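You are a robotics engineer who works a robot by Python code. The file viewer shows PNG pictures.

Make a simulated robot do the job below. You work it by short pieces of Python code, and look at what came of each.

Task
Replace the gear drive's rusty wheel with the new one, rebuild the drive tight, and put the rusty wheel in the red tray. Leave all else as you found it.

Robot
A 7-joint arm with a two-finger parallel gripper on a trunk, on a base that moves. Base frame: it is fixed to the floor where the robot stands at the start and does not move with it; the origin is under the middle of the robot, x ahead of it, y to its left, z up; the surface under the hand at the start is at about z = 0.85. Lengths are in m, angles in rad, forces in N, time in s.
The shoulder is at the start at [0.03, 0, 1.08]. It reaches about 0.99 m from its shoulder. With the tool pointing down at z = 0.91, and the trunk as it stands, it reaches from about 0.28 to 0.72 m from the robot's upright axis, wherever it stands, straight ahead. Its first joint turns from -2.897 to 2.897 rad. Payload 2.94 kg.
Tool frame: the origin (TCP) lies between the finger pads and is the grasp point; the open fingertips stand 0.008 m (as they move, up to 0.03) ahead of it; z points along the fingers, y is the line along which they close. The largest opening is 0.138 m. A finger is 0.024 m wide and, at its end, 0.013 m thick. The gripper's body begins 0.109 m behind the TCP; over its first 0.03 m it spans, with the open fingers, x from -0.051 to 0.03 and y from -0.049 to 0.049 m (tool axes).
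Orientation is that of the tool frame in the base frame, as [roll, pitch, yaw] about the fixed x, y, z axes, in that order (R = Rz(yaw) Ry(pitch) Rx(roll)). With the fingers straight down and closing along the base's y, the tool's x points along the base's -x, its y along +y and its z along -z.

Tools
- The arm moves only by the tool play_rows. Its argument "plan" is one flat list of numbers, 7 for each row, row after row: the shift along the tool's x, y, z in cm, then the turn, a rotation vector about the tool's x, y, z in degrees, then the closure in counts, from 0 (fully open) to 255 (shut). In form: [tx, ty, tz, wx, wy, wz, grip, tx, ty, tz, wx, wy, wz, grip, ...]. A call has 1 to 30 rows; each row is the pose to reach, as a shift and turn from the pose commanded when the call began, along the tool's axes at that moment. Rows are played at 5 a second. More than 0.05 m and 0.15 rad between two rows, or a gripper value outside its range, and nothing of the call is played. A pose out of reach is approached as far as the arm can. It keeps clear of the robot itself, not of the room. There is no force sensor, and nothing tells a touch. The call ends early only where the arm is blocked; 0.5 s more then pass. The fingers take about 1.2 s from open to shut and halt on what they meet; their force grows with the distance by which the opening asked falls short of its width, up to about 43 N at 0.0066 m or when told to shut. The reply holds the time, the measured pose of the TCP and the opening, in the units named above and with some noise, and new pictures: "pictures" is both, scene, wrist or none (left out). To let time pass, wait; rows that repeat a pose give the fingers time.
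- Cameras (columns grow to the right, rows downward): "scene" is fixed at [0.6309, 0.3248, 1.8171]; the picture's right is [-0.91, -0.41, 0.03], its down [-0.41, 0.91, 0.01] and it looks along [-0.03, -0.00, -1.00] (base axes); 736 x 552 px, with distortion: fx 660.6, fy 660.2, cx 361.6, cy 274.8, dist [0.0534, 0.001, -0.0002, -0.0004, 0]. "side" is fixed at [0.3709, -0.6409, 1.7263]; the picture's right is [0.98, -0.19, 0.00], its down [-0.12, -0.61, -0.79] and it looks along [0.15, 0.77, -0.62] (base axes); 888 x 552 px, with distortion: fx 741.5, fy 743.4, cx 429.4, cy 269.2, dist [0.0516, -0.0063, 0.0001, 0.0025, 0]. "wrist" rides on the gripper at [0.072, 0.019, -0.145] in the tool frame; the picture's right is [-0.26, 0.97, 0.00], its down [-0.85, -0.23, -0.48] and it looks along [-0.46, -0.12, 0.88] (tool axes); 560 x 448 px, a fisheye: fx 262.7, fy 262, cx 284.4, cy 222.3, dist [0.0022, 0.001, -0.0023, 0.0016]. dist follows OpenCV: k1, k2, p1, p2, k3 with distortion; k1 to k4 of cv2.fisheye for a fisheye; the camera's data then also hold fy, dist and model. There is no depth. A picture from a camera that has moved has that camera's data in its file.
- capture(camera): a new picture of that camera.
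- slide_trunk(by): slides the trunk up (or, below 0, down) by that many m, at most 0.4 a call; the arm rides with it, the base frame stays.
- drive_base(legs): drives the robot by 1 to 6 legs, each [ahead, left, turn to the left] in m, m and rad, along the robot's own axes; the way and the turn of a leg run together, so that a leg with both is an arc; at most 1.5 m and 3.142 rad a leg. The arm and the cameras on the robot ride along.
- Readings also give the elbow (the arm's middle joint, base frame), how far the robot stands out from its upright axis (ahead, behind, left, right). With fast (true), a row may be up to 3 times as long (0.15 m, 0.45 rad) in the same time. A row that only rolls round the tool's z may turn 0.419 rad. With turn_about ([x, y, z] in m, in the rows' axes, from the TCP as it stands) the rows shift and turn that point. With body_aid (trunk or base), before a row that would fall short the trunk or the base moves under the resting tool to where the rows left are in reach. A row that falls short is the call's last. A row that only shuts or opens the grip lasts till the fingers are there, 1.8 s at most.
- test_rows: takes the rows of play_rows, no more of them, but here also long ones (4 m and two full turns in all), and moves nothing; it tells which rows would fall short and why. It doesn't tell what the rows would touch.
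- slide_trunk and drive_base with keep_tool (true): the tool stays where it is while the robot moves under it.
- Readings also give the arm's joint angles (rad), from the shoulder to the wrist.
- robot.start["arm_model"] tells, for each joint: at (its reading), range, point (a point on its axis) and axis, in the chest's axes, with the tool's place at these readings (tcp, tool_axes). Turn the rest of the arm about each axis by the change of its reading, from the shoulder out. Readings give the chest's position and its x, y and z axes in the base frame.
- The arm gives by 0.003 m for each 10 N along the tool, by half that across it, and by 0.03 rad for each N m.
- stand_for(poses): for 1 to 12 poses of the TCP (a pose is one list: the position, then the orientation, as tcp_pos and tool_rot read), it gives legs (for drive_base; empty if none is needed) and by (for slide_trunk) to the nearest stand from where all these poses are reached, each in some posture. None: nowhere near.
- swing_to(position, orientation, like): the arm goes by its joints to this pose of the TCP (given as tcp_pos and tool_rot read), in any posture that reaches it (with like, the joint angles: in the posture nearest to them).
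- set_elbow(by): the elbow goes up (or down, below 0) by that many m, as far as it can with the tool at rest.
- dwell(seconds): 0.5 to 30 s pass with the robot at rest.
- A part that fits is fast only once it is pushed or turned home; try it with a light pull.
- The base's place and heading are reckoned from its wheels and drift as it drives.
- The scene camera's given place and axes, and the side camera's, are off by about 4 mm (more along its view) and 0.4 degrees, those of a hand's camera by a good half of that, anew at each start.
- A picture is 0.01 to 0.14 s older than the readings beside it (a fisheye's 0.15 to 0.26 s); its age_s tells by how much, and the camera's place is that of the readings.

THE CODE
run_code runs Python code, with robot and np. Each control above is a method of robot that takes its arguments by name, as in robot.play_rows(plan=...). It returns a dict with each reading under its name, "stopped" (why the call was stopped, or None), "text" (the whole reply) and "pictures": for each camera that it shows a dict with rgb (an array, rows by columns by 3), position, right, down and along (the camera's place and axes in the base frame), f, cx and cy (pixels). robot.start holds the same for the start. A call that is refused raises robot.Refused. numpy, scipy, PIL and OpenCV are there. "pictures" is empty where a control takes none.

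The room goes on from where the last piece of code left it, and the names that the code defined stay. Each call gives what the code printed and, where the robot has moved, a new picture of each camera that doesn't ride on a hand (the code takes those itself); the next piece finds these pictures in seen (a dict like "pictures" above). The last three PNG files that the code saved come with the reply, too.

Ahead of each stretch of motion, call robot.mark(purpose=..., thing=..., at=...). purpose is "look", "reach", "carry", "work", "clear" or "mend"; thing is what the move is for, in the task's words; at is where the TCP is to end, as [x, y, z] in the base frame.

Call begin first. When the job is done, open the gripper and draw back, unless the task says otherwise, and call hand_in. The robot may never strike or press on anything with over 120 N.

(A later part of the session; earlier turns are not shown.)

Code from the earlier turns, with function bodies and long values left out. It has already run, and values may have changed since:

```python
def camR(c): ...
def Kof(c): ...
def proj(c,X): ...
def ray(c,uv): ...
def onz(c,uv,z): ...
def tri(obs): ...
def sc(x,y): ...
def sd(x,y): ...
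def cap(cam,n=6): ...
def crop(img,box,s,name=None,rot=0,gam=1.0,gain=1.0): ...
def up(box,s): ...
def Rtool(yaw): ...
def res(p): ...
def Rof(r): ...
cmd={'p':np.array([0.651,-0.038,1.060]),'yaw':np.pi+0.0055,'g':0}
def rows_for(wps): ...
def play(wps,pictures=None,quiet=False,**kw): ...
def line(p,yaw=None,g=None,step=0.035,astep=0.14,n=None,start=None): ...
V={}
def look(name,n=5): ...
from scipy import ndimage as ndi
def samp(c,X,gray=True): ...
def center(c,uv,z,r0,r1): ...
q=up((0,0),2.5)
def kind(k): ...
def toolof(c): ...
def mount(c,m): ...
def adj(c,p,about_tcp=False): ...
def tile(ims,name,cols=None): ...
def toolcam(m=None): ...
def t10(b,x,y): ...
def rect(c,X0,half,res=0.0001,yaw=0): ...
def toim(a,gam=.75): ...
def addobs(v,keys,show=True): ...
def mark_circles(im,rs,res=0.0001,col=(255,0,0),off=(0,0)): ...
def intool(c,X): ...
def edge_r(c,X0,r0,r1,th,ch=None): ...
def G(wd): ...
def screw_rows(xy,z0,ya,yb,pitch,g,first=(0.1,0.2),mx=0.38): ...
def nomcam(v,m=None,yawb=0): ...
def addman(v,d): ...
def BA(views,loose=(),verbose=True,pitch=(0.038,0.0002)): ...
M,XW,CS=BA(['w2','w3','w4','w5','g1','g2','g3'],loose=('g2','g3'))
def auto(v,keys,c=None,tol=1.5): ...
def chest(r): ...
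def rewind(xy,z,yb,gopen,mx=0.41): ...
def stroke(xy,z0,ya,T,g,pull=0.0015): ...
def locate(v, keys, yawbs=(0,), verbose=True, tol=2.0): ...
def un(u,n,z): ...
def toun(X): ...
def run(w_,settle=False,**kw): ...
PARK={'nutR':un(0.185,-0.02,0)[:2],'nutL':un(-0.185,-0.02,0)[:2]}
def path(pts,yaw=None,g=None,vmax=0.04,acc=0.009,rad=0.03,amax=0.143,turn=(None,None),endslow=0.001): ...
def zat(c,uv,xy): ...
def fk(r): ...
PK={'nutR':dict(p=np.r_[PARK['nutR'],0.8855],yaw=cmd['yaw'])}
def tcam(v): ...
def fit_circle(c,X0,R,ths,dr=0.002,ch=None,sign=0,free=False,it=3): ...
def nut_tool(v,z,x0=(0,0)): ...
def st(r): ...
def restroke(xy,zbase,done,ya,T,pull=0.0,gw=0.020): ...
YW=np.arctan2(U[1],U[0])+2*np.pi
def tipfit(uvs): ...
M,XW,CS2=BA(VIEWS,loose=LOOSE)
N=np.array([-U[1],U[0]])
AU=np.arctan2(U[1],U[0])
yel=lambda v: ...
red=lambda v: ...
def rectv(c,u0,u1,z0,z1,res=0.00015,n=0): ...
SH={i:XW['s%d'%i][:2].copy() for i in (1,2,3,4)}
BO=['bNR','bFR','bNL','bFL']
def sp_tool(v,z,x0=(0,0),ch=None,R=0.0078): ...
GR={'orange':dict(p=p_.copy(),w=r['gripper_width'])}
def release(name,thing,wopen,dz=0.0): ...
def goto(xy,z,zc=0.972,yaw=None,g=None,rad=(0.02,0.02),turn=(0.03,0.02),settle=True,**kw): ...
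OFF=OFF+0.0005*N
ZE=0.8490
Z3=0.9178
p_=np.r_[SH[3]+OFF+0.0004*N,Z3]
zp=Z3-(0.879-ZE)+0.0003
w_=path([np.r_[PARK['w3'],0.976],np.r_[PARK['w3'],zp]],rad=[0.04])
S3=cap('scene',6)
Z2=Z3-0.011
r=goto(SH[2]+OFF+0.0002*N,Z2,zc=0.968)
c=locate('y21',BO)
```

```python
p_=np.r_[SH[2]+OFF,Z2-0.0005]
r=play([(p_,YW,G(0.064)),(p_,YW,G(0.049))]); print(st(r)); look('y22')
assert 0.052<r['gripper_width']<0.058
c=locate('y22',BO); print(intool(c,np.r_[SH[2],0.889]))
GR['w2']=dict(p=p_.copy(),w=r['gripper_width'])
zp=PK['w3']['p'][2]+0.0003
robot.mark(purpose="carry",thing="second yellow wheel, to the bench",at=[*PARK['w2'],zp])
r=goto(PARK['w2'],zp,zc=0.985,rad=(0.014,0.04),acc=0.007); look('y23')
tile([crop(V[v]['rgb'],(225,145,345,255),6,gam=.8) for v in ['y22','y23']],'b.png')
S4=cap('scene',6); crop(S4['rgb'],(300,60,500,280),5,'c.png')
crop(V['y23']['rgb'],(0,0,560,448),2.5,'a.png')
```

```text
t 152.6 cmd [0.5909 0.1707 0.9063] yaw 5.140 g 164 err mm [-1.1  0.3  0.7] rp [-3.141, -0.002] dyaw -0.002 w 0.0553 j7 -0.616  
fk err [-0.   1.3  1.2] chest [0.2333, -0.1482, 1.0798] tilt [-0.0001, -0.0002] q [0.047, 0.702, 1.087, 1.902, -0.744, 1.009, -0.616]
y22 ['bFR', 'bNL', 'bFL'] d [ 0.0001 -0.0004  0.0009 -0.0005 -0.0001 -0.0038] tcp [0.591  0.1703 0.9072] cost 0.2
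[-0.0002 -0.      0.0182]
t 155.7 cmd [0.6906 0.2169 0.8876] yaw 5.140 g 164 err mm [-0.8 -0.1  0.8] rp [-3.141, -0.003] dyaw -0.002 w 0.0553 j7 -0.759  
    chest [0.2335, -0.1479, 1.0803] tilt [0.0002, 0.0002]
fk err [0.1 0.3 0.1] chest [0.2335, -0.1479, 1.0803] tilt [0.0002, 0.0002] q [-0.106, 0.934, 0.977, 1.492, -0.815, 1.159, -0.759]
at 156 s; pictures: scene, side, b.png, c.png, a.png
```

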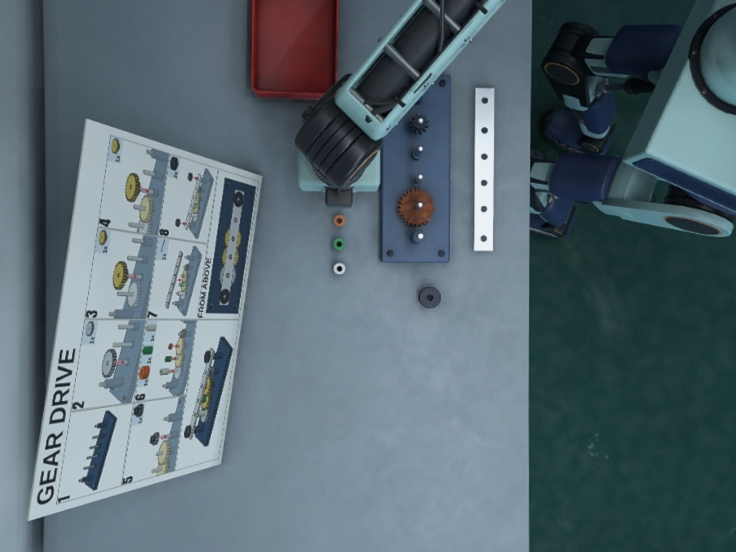

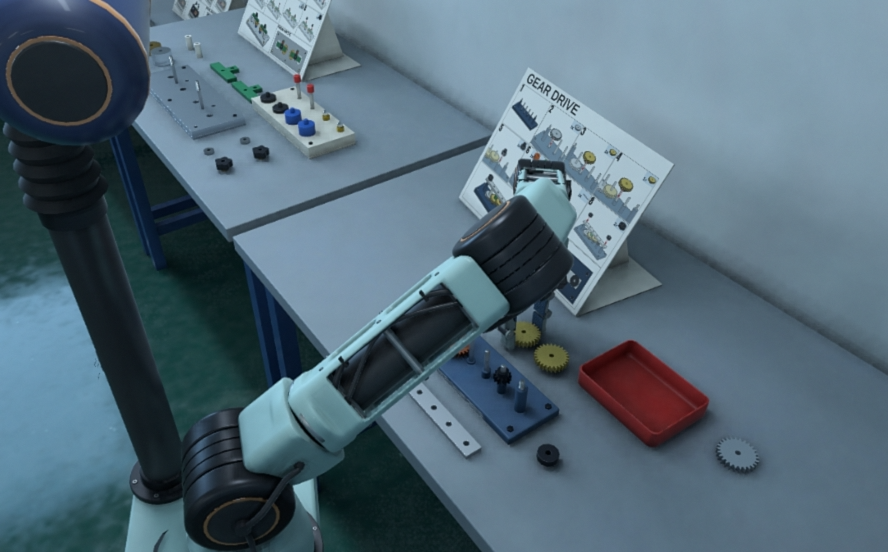

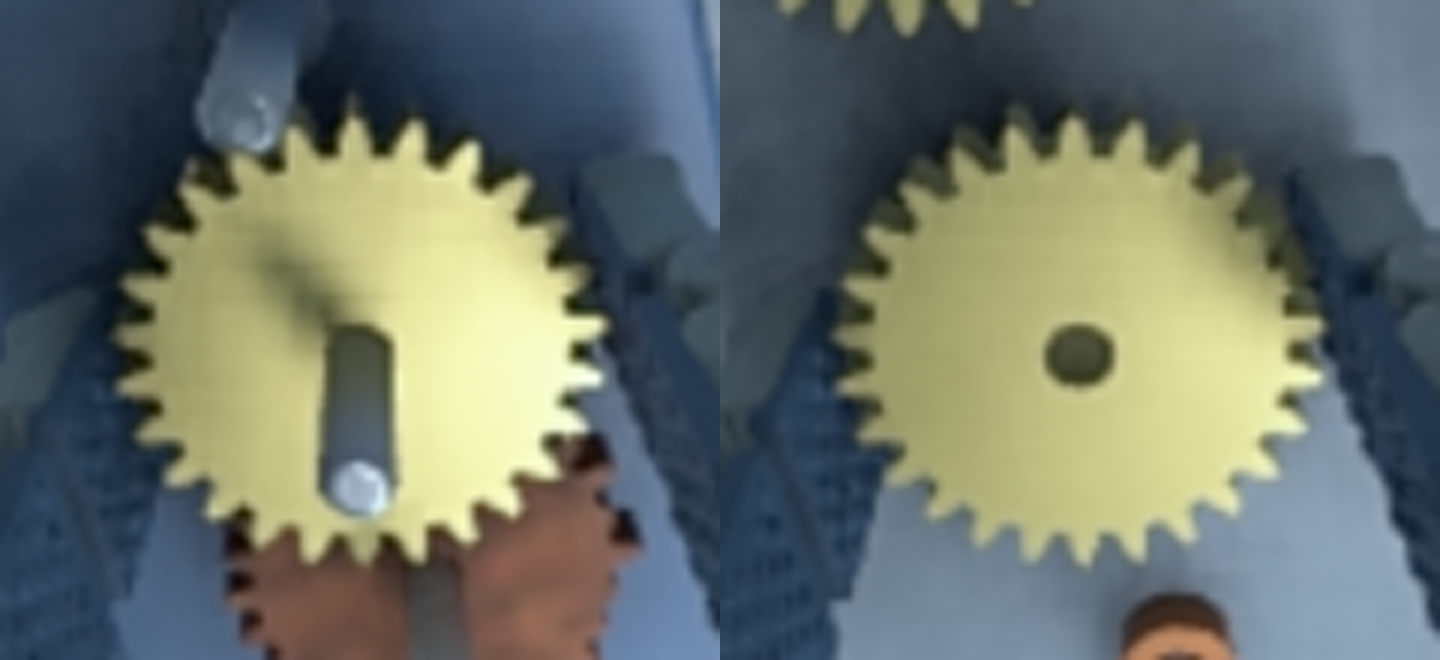

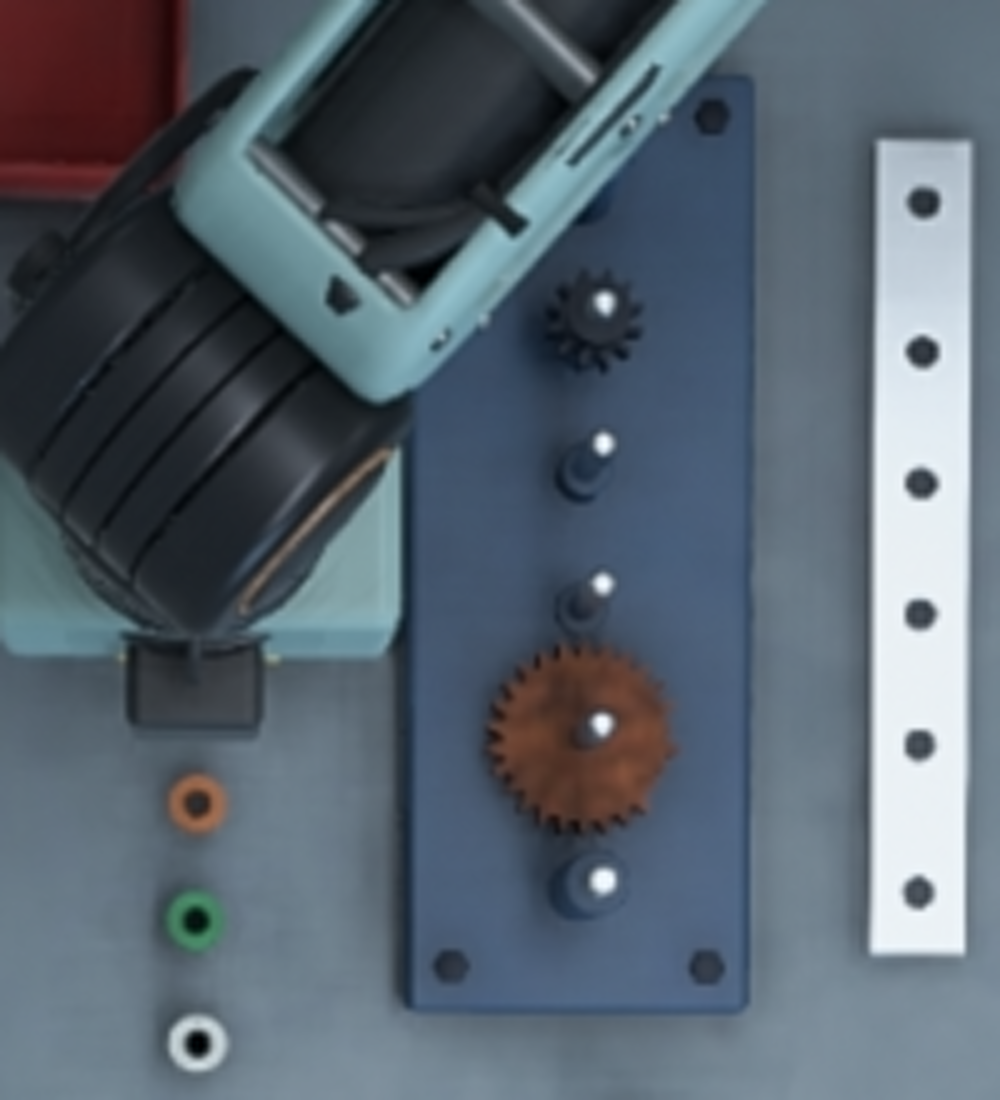

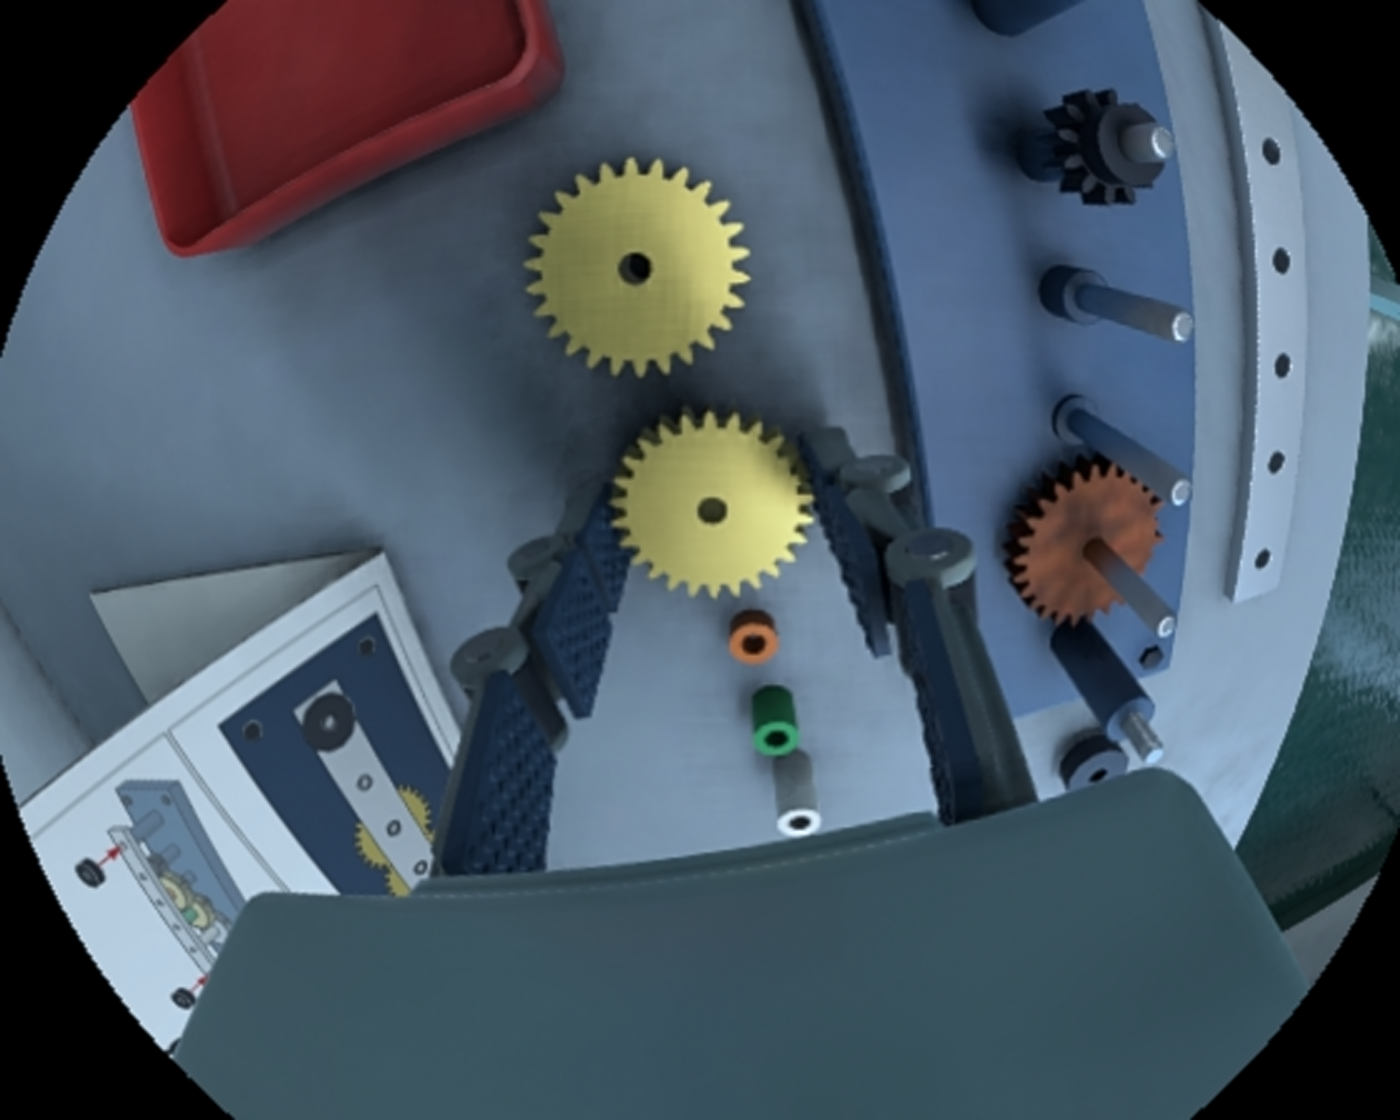

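```python
r=release('w2','second yellow wheel',0.070,dz=-0.0005); print(st(r))
Z1=0.8985
robot.mark(purpose="reach",thing="rusty wheel",at=[*(SH[1]+OFF),Z1])
r=goto(SH[1]+OFF,Z1,zc=0.968); look('r1')
c=locate('r1',BO); print(intool(c,np.r_[SH[1],0.878]))
crop(V['r1']['rgb'],(160,0,400,340),3.5,'a.png',gam=.8)
mark_circles(toim(rect(c,np.r_[SH[1],0.878],0.05,0.0001,AU)),[0.028]).save('c.png')
```

```text
t 156.4 cmd [0.6906 0.2169 0.8871] yaw 5.140 g 125 err mm [ 0.5  0.5 -0.8] rp [-3.141, -0.002] dyaw -0.000 w 0.0705 j7 -0.759  
fk err [0.7 0.5 0.8] chest [0.2334, -0.1481, 1.0803] tilt [0.0, 0.0] q [-0.106, 0.934, 0.977, 1.492, -0.817, 1.157, -0.759]
t 159.3 cmd [0.5752 0.2052 0.8985] yaw 5.140 g 125 err mm [-0.8 -0.2  0.3] rp [-3.141, -0.003] dyaw -0.002 w 0.0705 j7 -0.541  
    chest [0.2335, -0.1487, 1.0795] tilt [0.0001, 0.0]
fk err [-0.7 -0.6 -0.4] chest [0.2335, -0.1487, 1.0795] tilt [0.0001, 0.0] q [-0.066, 0.74, 1.056, 1.859, -0.763, 1.016, -0.541]
r1 ['bNL', 'bFL'] d [-0.0002 -0.0005  0.0018 -0.      0.0001 -0.0045] tcp [0.575  0.2048 0.9003] cost 0.1
[-0.0001 -0.0003  0.0223]
at 159 s; pictures: scene, side, a.png, c.png
```

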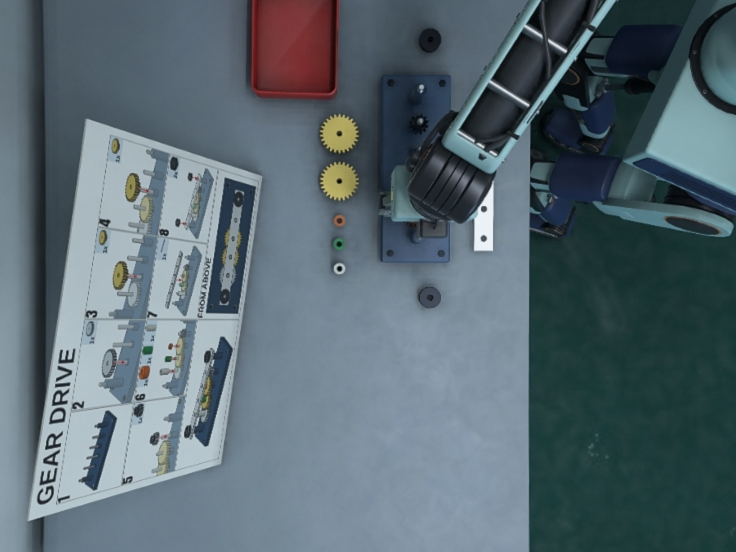

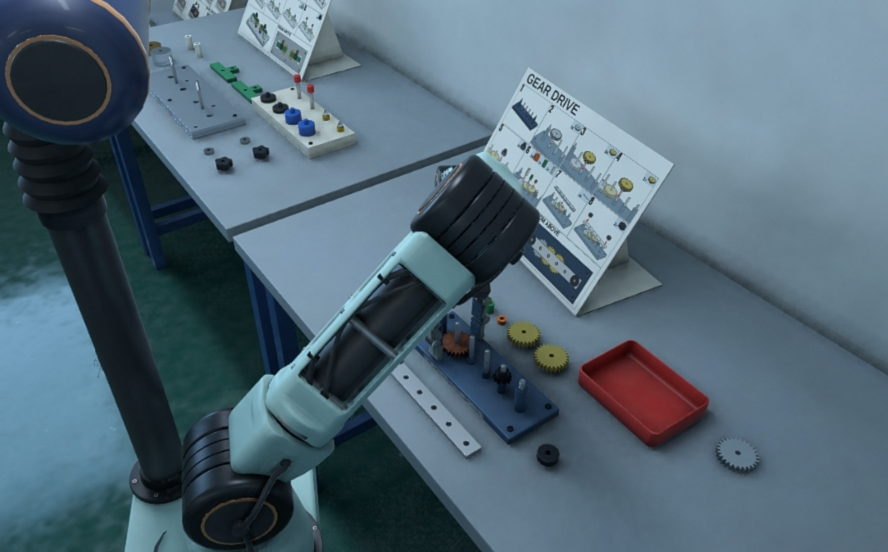

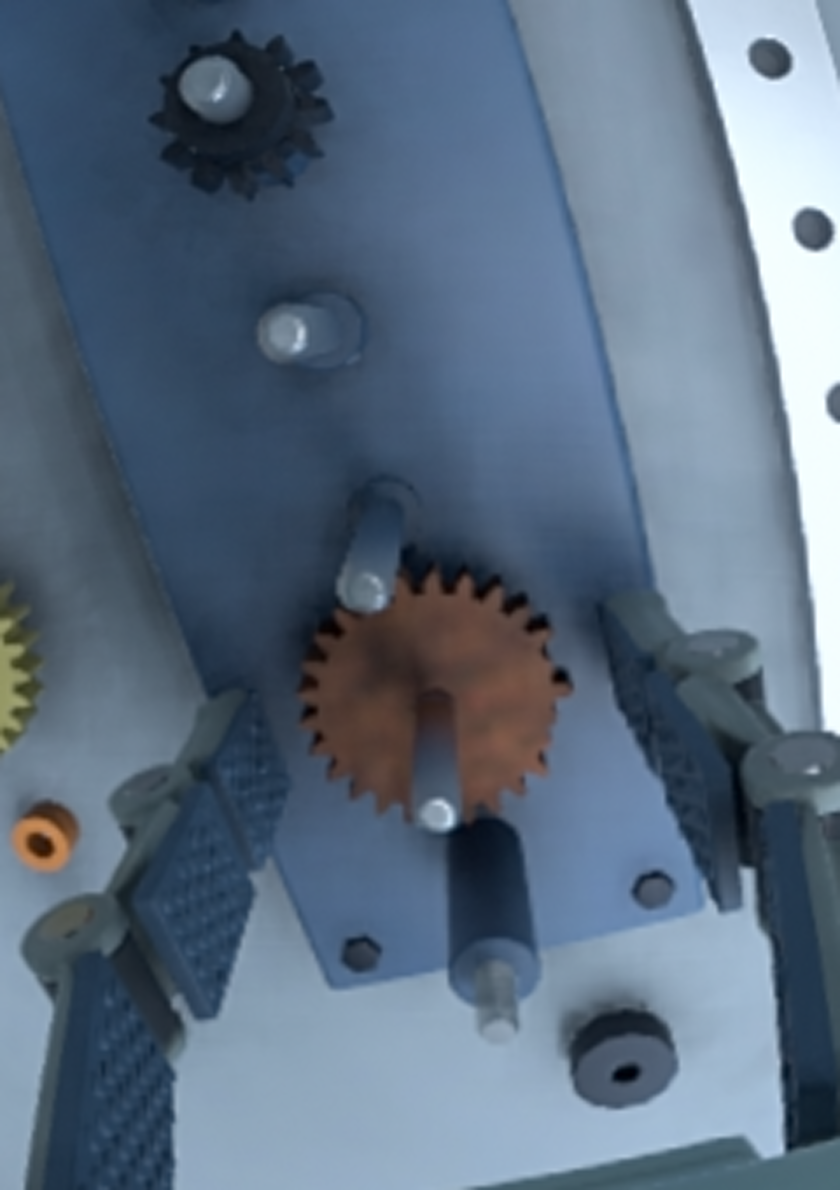

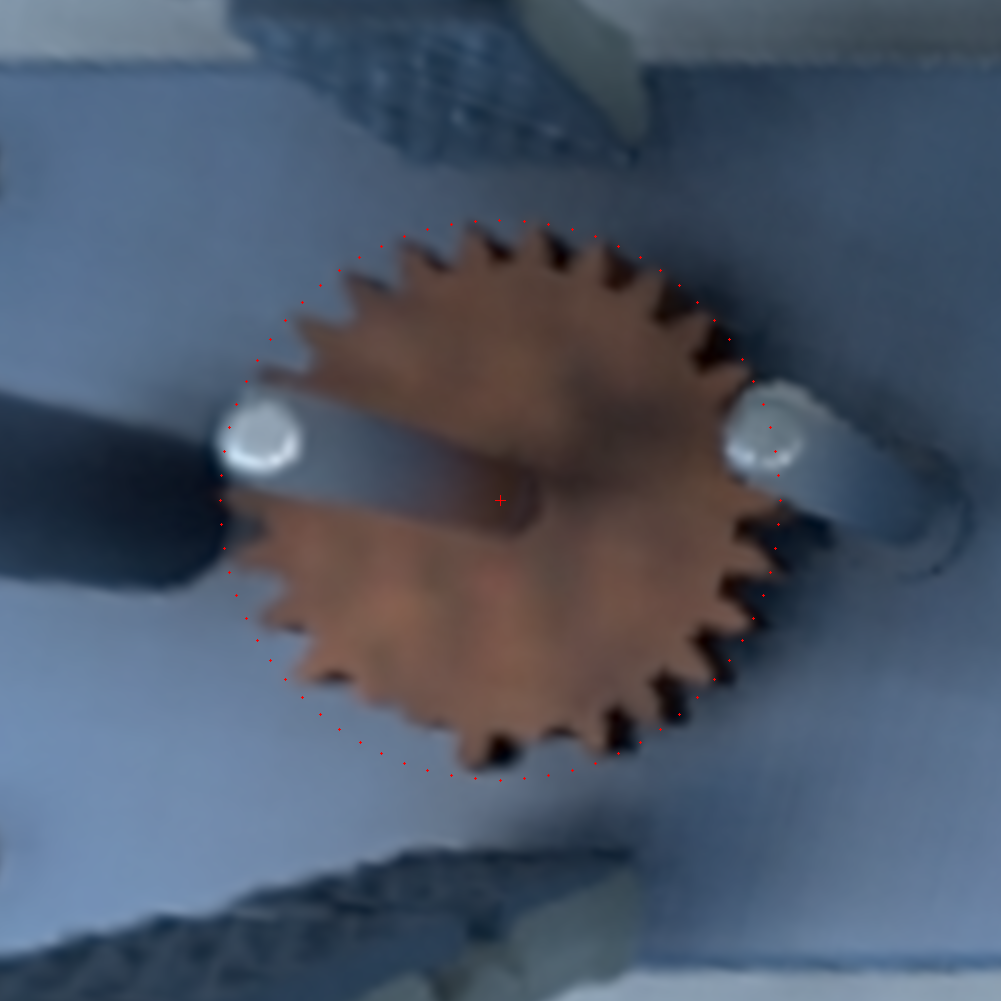

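```python
p_=np.r_[SH[1]+OFF,Z1]
r=play([(p_,YW,G(0.047))]); print(st(r)); look('r2')
assert 0.050<r['gripper_width']<0.058
GR['rust']=dict(p=p_.copy(),w=r['gripper_width'])
PARK['rust']=un(0.255,0.035,0)[:2]
zp=Z1-(0.868-ZE)+0.0008
robot.mark(purpose="carry",thing="rusty wheel, to the bench until the drive is rebuilt",at=[*PARK['rust'],zp])
r=goto(PARK['rust'],zp,zc=0.985,rad=(0.016,0.05),acc=0.007); look('r3')
tile([crop(V[v]['rgb'],(225,145,345,255),6,gam=.8) for v in ['r2','r3']],'b.png')
crop(V['r3']['rgb'],(0,0,560,448),2.5,'a.png')
```

```text
t 160.5 cmd [0.5752 0.2052 0.8985] yaw 5.140 g 168 err mm [-0.7 -0.2  0.4] rp [-3.14, -0.003] dyaw -0.002 w 0.0552 j7 -0.539  
fk err [-0.4 -0.6 -0.4] chest [0.2335, -0.1487, 1.0795] tilt [0.0, 0.0] q [-0.066, 0.74, 1.056, 1.859, -0.764, 1.016, -0.539]
t 165.2 cmd [ 0.7361 -0.0645  0.8803] yaw 5.140 g 168 err mm [-0.1 -1.4  0.7] rp [-3.14, -0.003] dyaw -0.002 w 0.0552 j7 -1.162  
    chest [0.2336, -0.1486, 1.0791] tilt [0.0, -0.0001]
fk err [-0.1  0.1 -0.3] chest [0.2336, -0.1486, 1.0791] tilt [0.0, -0.0001] q [0.602, 0.819, 1.075, 1.838, -0.85, 1.03, -1.162]
at 165 s; pictures: scene, side, b.png, a.png
```

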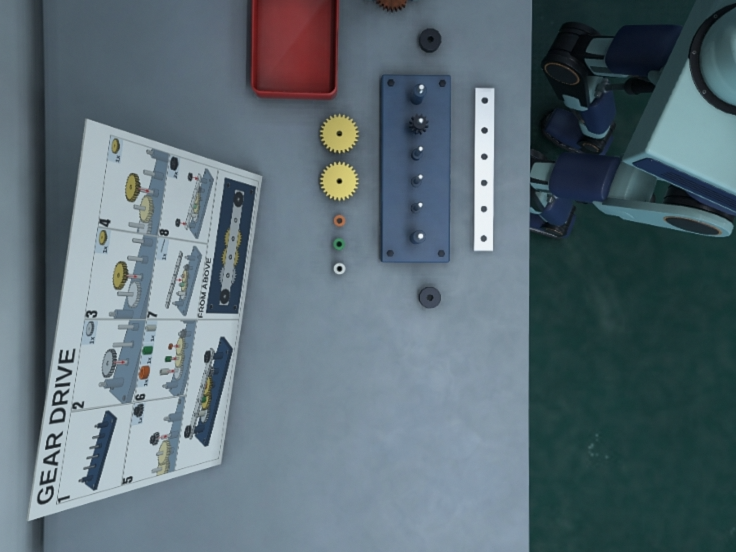

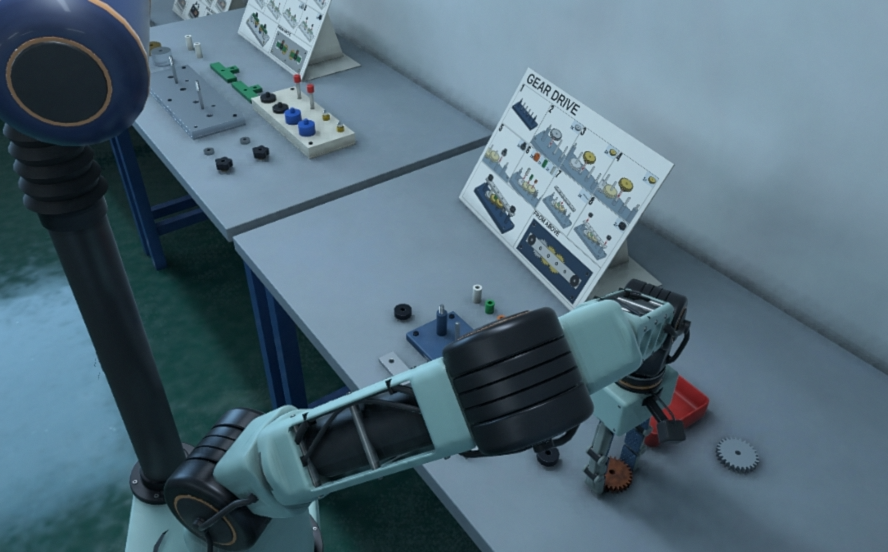

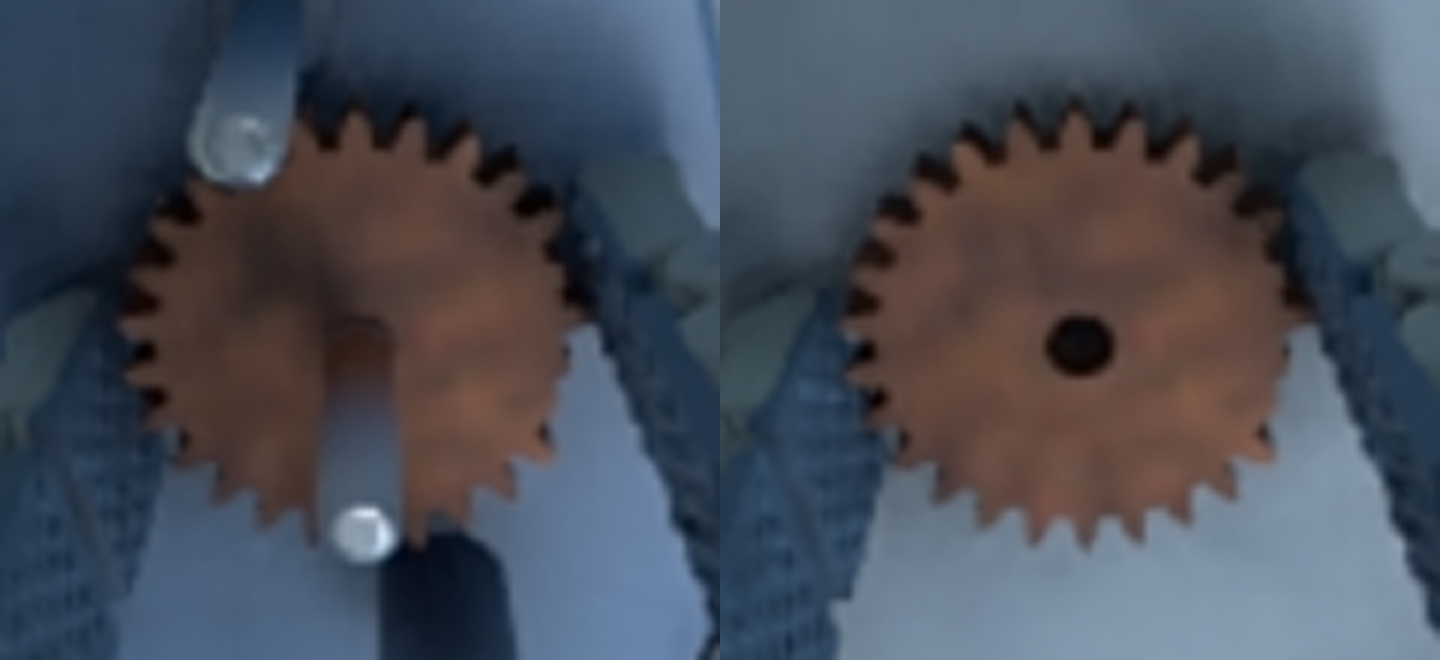

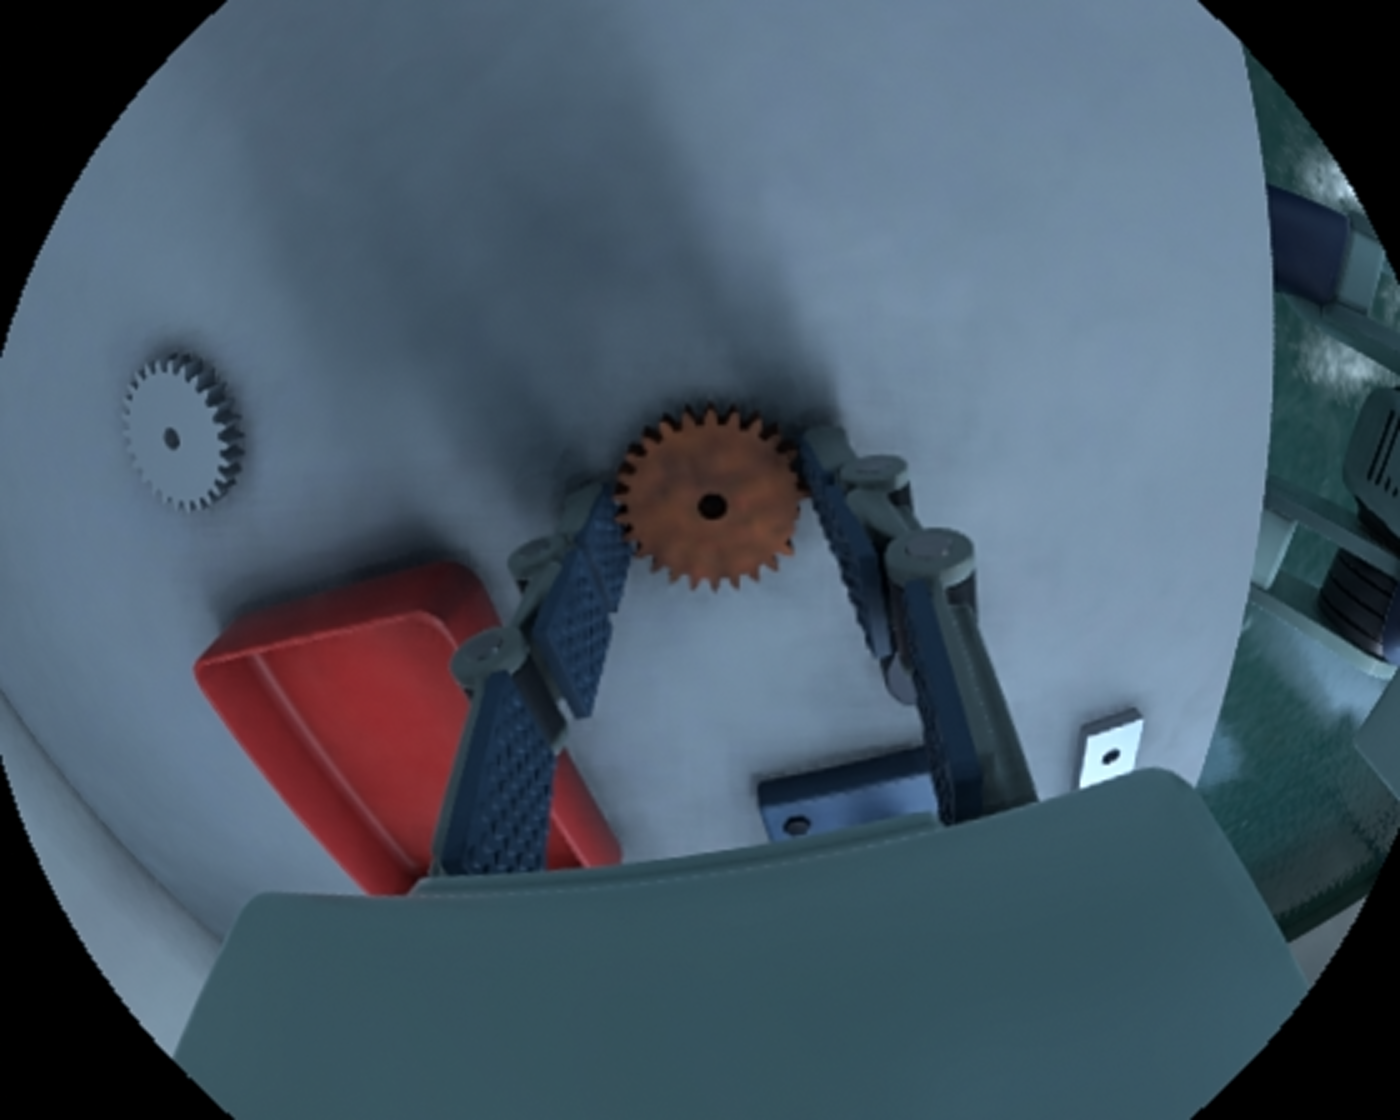

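```python
c=nomcam('r3')
uv,dd=center(V['r3'],q(172,438),0.8605,0.001,0.007); Xn=onz(c,uv,0.8600)[0]; print(Xn,toun(Xn),XW['new'])
def phase(c,X0,Nt=26,rads=(0.0245,0.0255,0.0265),ch=None,mask=None,ref=0.0):
    th=np.radians(np.arange(0,360,0.5)); tot=0
    for rad in rads:
        P3=np.array(X0)+rad*np.stack([np.cos(th+ref),np.sin(th+ref),0*th],-1)
        v=samp(c,P3) if ch is None else ch(samp(c,P3,False))
        v=v-ndi.uniform_filter1d(v,int(round(720/Nt)),mode='wrap')
        if mask is not None: v=v*mask(th)
        tot+=(v*np.exp(1j*Nt*th)).sum()
    return np.degrees(np.angle(tot))/Nt,abs(tot)
print('new',phase(c,Xn,ref=AU))
for v in ['w3','w4','g4','w2']: print(v,phase(CS[v],onz(CS[v],center(V[v],proj(CS[v],XW['new'])[0],0.8605,0.001,0.007)[0],0.8605)[0],ref=AU))
tile([mark_circles(toim(rect(c,Xn,0.035,0.0001,AU)),[0.028]),mark_circles(toim(rect(CS['w3'],XW['new'],0.035,0.0001,AU)),[0.028])],'a.png')
w_=path([np.r_[cmd['p'][:2],0.95],np.r_[Xn[:2],0.95],np.r_[Xn[:2],0.881]])
print(robot.test_rows(plan=rows_for(w_))['text'])
```

```text
[ 0.9189 -0.0641  0.86  ] [0.3302 0.2017 0.86  ] [ 0.919  -0.0635  0.8611]
new (np.float64(-4.409157205680729), np.float64(28115.092442546225))
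w3 (np.float64(-4.716105319457937), np.float64(9325.904392583012))
w4 (np.float64(-5.059735218070765), np.float64(18992.49547985426))
g4 (np.float64(-4.707308851515353), np.float64(15507.892241617941))
w2 (np.float64(-4.61746516822944), np.float64(4488.290681371032))
every row is in reach
at 165 s; pictures: scene, side, a.png
```

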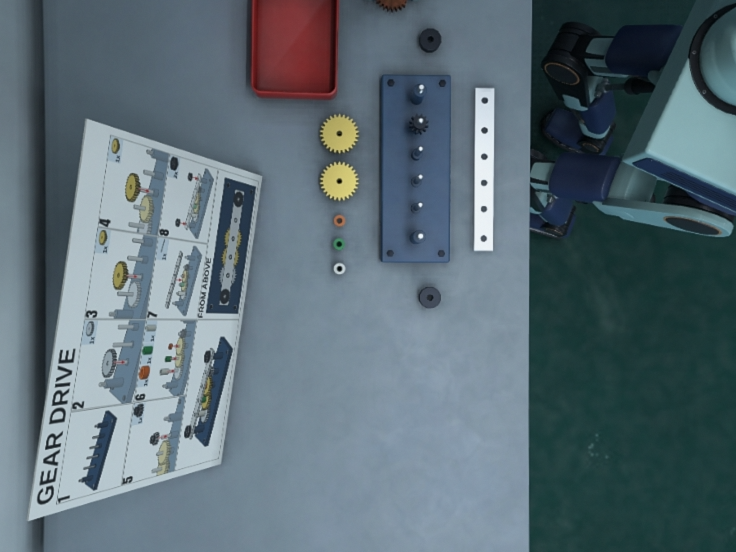

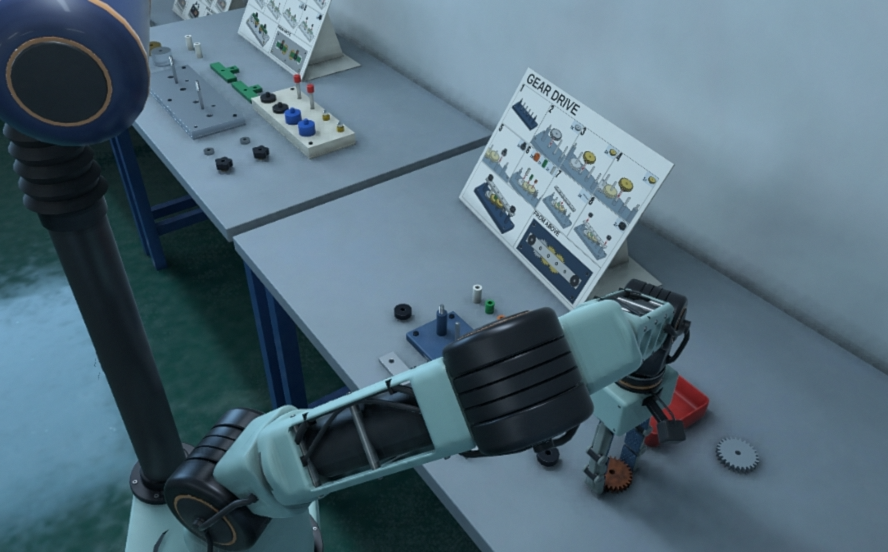

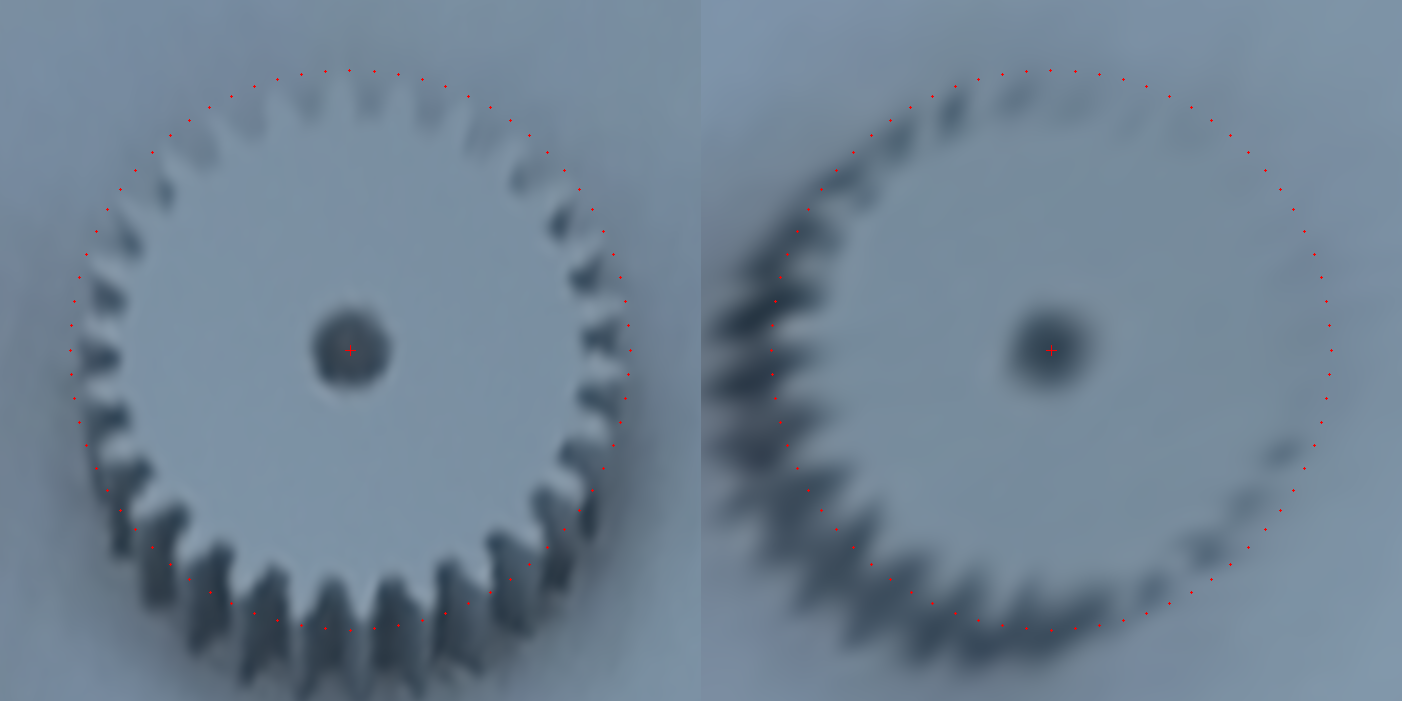

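```python
r=release('rust','rusty wheel',0.072); print(st(r))
YN=YW-np.radians(4.6); Pn=np.array([0.9189,-0.0640,0.8815])
robot.mark(purpose="reach",thing="new wheel",at=Pn.tolist())
r=goto(Pn[:2],Pn[2],zc=0.94,yaw=YN,rad=(0.025,0.025)); look('nw1')
def bore_tool(v,z,x0=(0,0)):
    c=tcam(v); uv=proj(c,[*x0,z])[0]; uv,dd=center(c,uv,z,0.002,0.007); return onz(c,uv,z)[0]
for v,z in [('r3',0.021),('y33',0.0177),('y34',0.0177),('y23',0.0182),('nw1',0.021)]:
    X=bore_tool(v,z); print(v,X,phase(tcam(v),X))
crop(V['nw1']['rgb'],(0,0,560,448),2.5,'a.png')
```

```text
t 165.7 cmd [ 0.7361 -0.0645  0.8803] yaw 5.140 g 121 err mm [-0.4  0.1 -1.6] rp [-3.14, -0.003] dyaw -0.002 w 0.0718 j7 -1.162  
fk err [ 0.3 -0.5 -1.1] chest [0.2335, -0.1485, 1.0791] tilt [0.0, 0.0] q [0.602, 0.82, 1.073, 1.838, -0.852, 1.028, -1.162]
t 168.6 cmd [ 0.9189 -0.064   0.8815] yaw 5.060 g 121 err mm [-0.8  0.1 -1.8] rp [-3.141, -0.003] dyaw 0.002 w 0.0718 j7 -1.428  
    chest [0.2336, -0.1485, 1.0792] tilt [0.0, 0.0]
fk err [-0.5 -0.1 -1.1] chest [0.2336, -0.1485, 1.0792] tilt [0.0, 0.0] q [0.251, 1.171, 0.953, 0.939, -0.878, 1.37, -1.428]
r3 [ 0.     -0.0001  0.021 ] (np.float64(0.32308110734284046), np.float64(3818.901029167778))
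y33 [ 0.0004 -0.0002  0.0177] (np.float64(0.025414953912097873), np.float64(59855.189304114676))
y34 [ 0.0004 -0.0002  0.0177] (np.float64(0.01075847218885907), np.float64(47634.26231519726))
y23 [ 0.     -0.0002  0.0182] (np.float64(-0.01950496223690982), np.float64(47686.81044894657))
nw1 [ 0.0012 -0.0029  0.021 ] (np.float64(0.2119376465896871), np.float64(49531.02065259012))
at 169 s; pictures: scene, side, a.png
```

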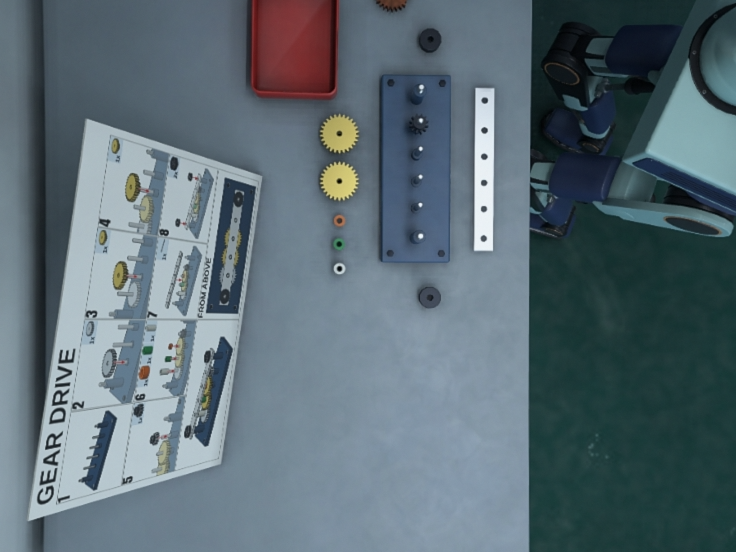

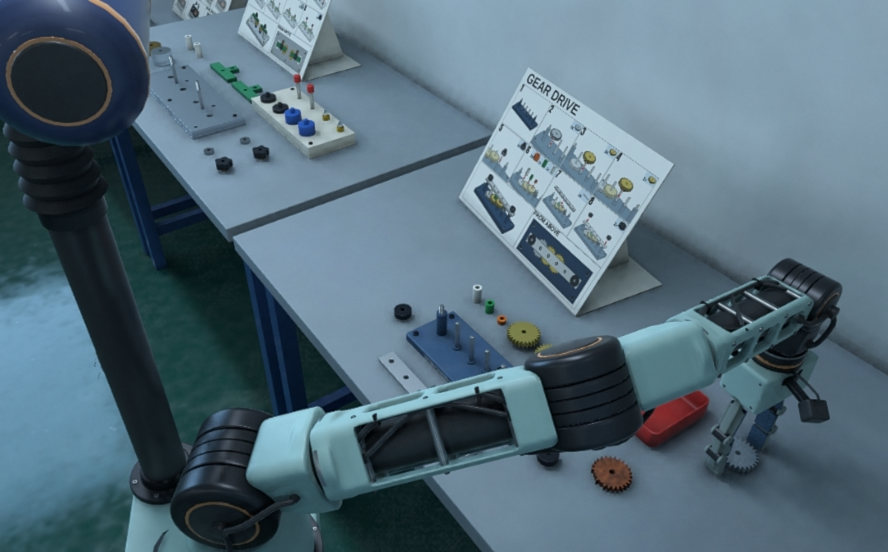

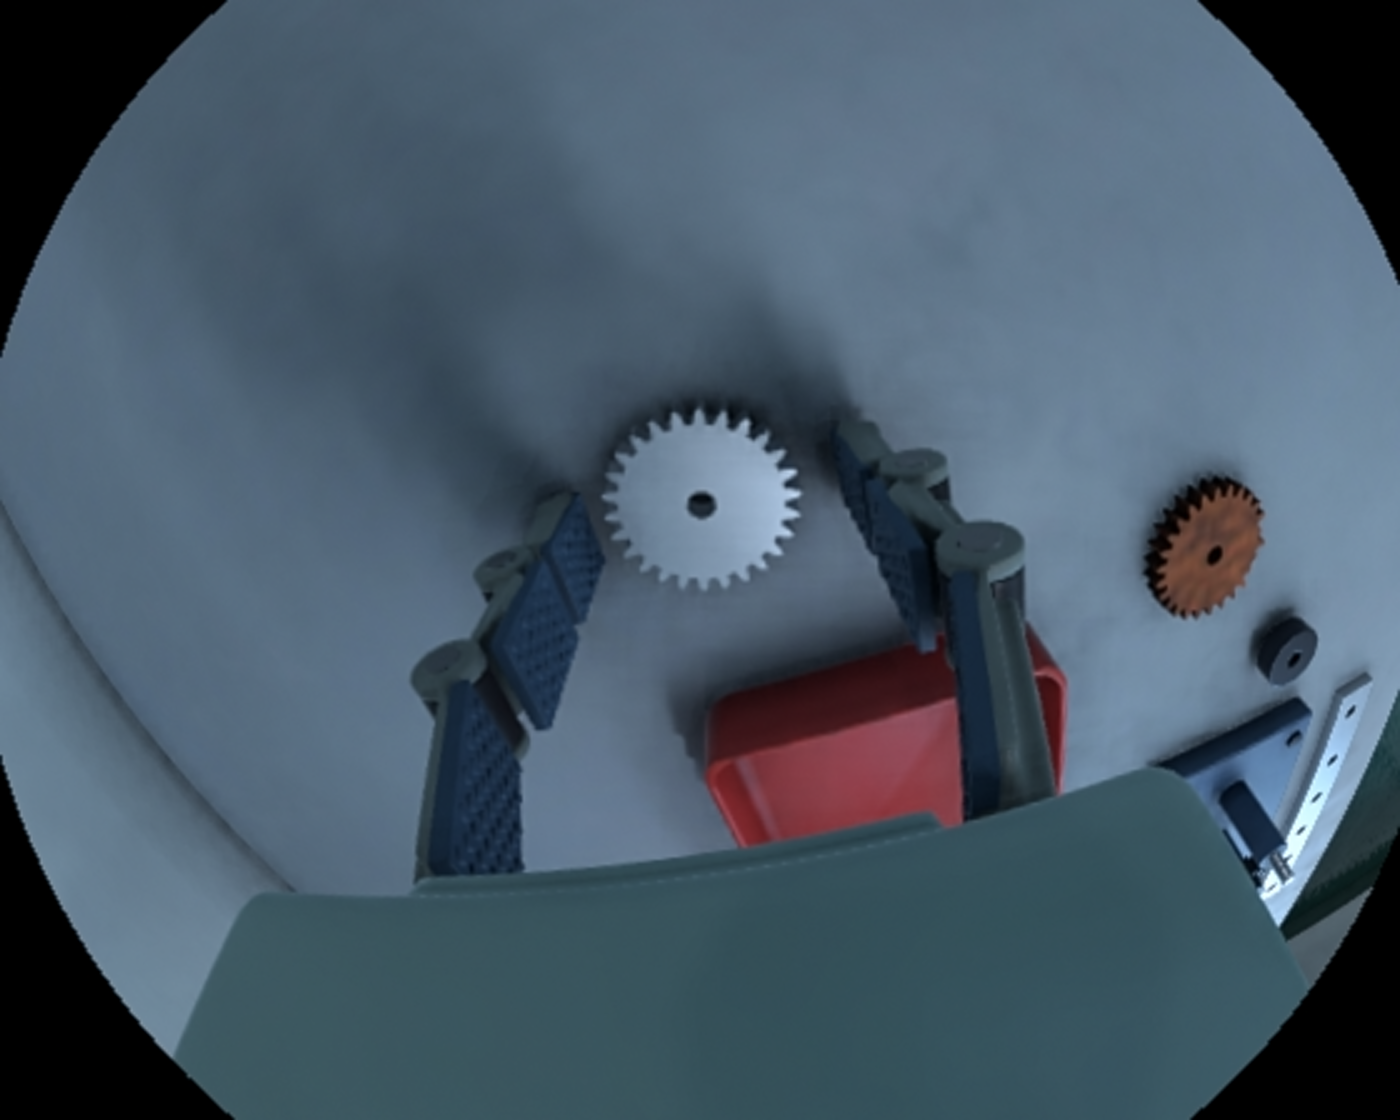

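```python
def r50(v,X,ch=None,Nt=26):
    c=tcam(v); th=np.radians(np.arange(0,360,0.5)); rr=np.arange(0.021,0.031,0.0001)
    G_=np.array(X)+np.stack([rr[:,None]*np.cos(th),rr[:,None]*np.sin(th),0*rr[:,None]*th],-1)
    a=samp(c,G_); a=a-ndi.uniform_filter1d(a,28,axis=1,mode='wrap'); out=[]
    for k in range(4):
        m=np.clip(np.cos(th-k*np.pi/2-np.pi/4),0,1)**2
        amp=np.abs((a*m*np.exp(1j*Nt*th)).sum(1)); amp=np.clip(amp-0.4*amp.max(),0,None); out.append((amp*rr).sum()/amp.sum())
    return np.array(out)*1000
for v,z in [('y34',0.0177),('y23',0.0182),('nw1',0.021),('r3',0.021)]: print(v,r50(v,bore_tool(v,z)))
def shift_tool(dx,dy,yaw=None):
    return (Rtool(cmd['yaw'] if yaw is None else yaw)@np.array([dx,dy,0]))
Pn=cmd['p']+shift_tool(0.0011,-0.0027)
r=play([(Pn,YN+0.003,G(0.064)),(Pn,YN+0.003,G(0.049))]); print(st(r)); look('nw2')
X=bore_tool('nw2',0.021); print(X,phase(tcam('nw2'),X),r50('nw2',X))
tile([crop(V[v]['rgb'],(225,145,345,255),6,gam=.8) for v in ['r3','nw2']],'b.png')
```

```text
y34 [25.3203 25.2538 25.3211 25.4685]
y23 [25.432  25.2957 25.4329 25.4697]
nw1 [25.2057 25.1183 25.1279 25.114 ]
r3 [25.1037 25.6434 25.3885 25.2627]
t 169.5 cmd [ 0.9218 -0.0641  0.8815] yaw 5.063 g 164 err mm [-2.2  0.2  0.7] rp [-3.141, -0.003] dyaw -0.001 w 0.0553 j7 -1.436  
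fk err [-0.5 -0.7 -0.7] chest [0.2336, -0.1485, 1.0792] tilt [0.0, 0.0] q [0.243, 1.178, 0.951, 0.916, -0.878, 1.379, -1.436]
[ 0.0007 -0.      0.021 ] (np.float64(0.19434063632587123), np.float64(40229.851189732464)) [25.1624 25.2944 25.3699 25.3107]
at 170 s; pictures: scene, side, b.png
```

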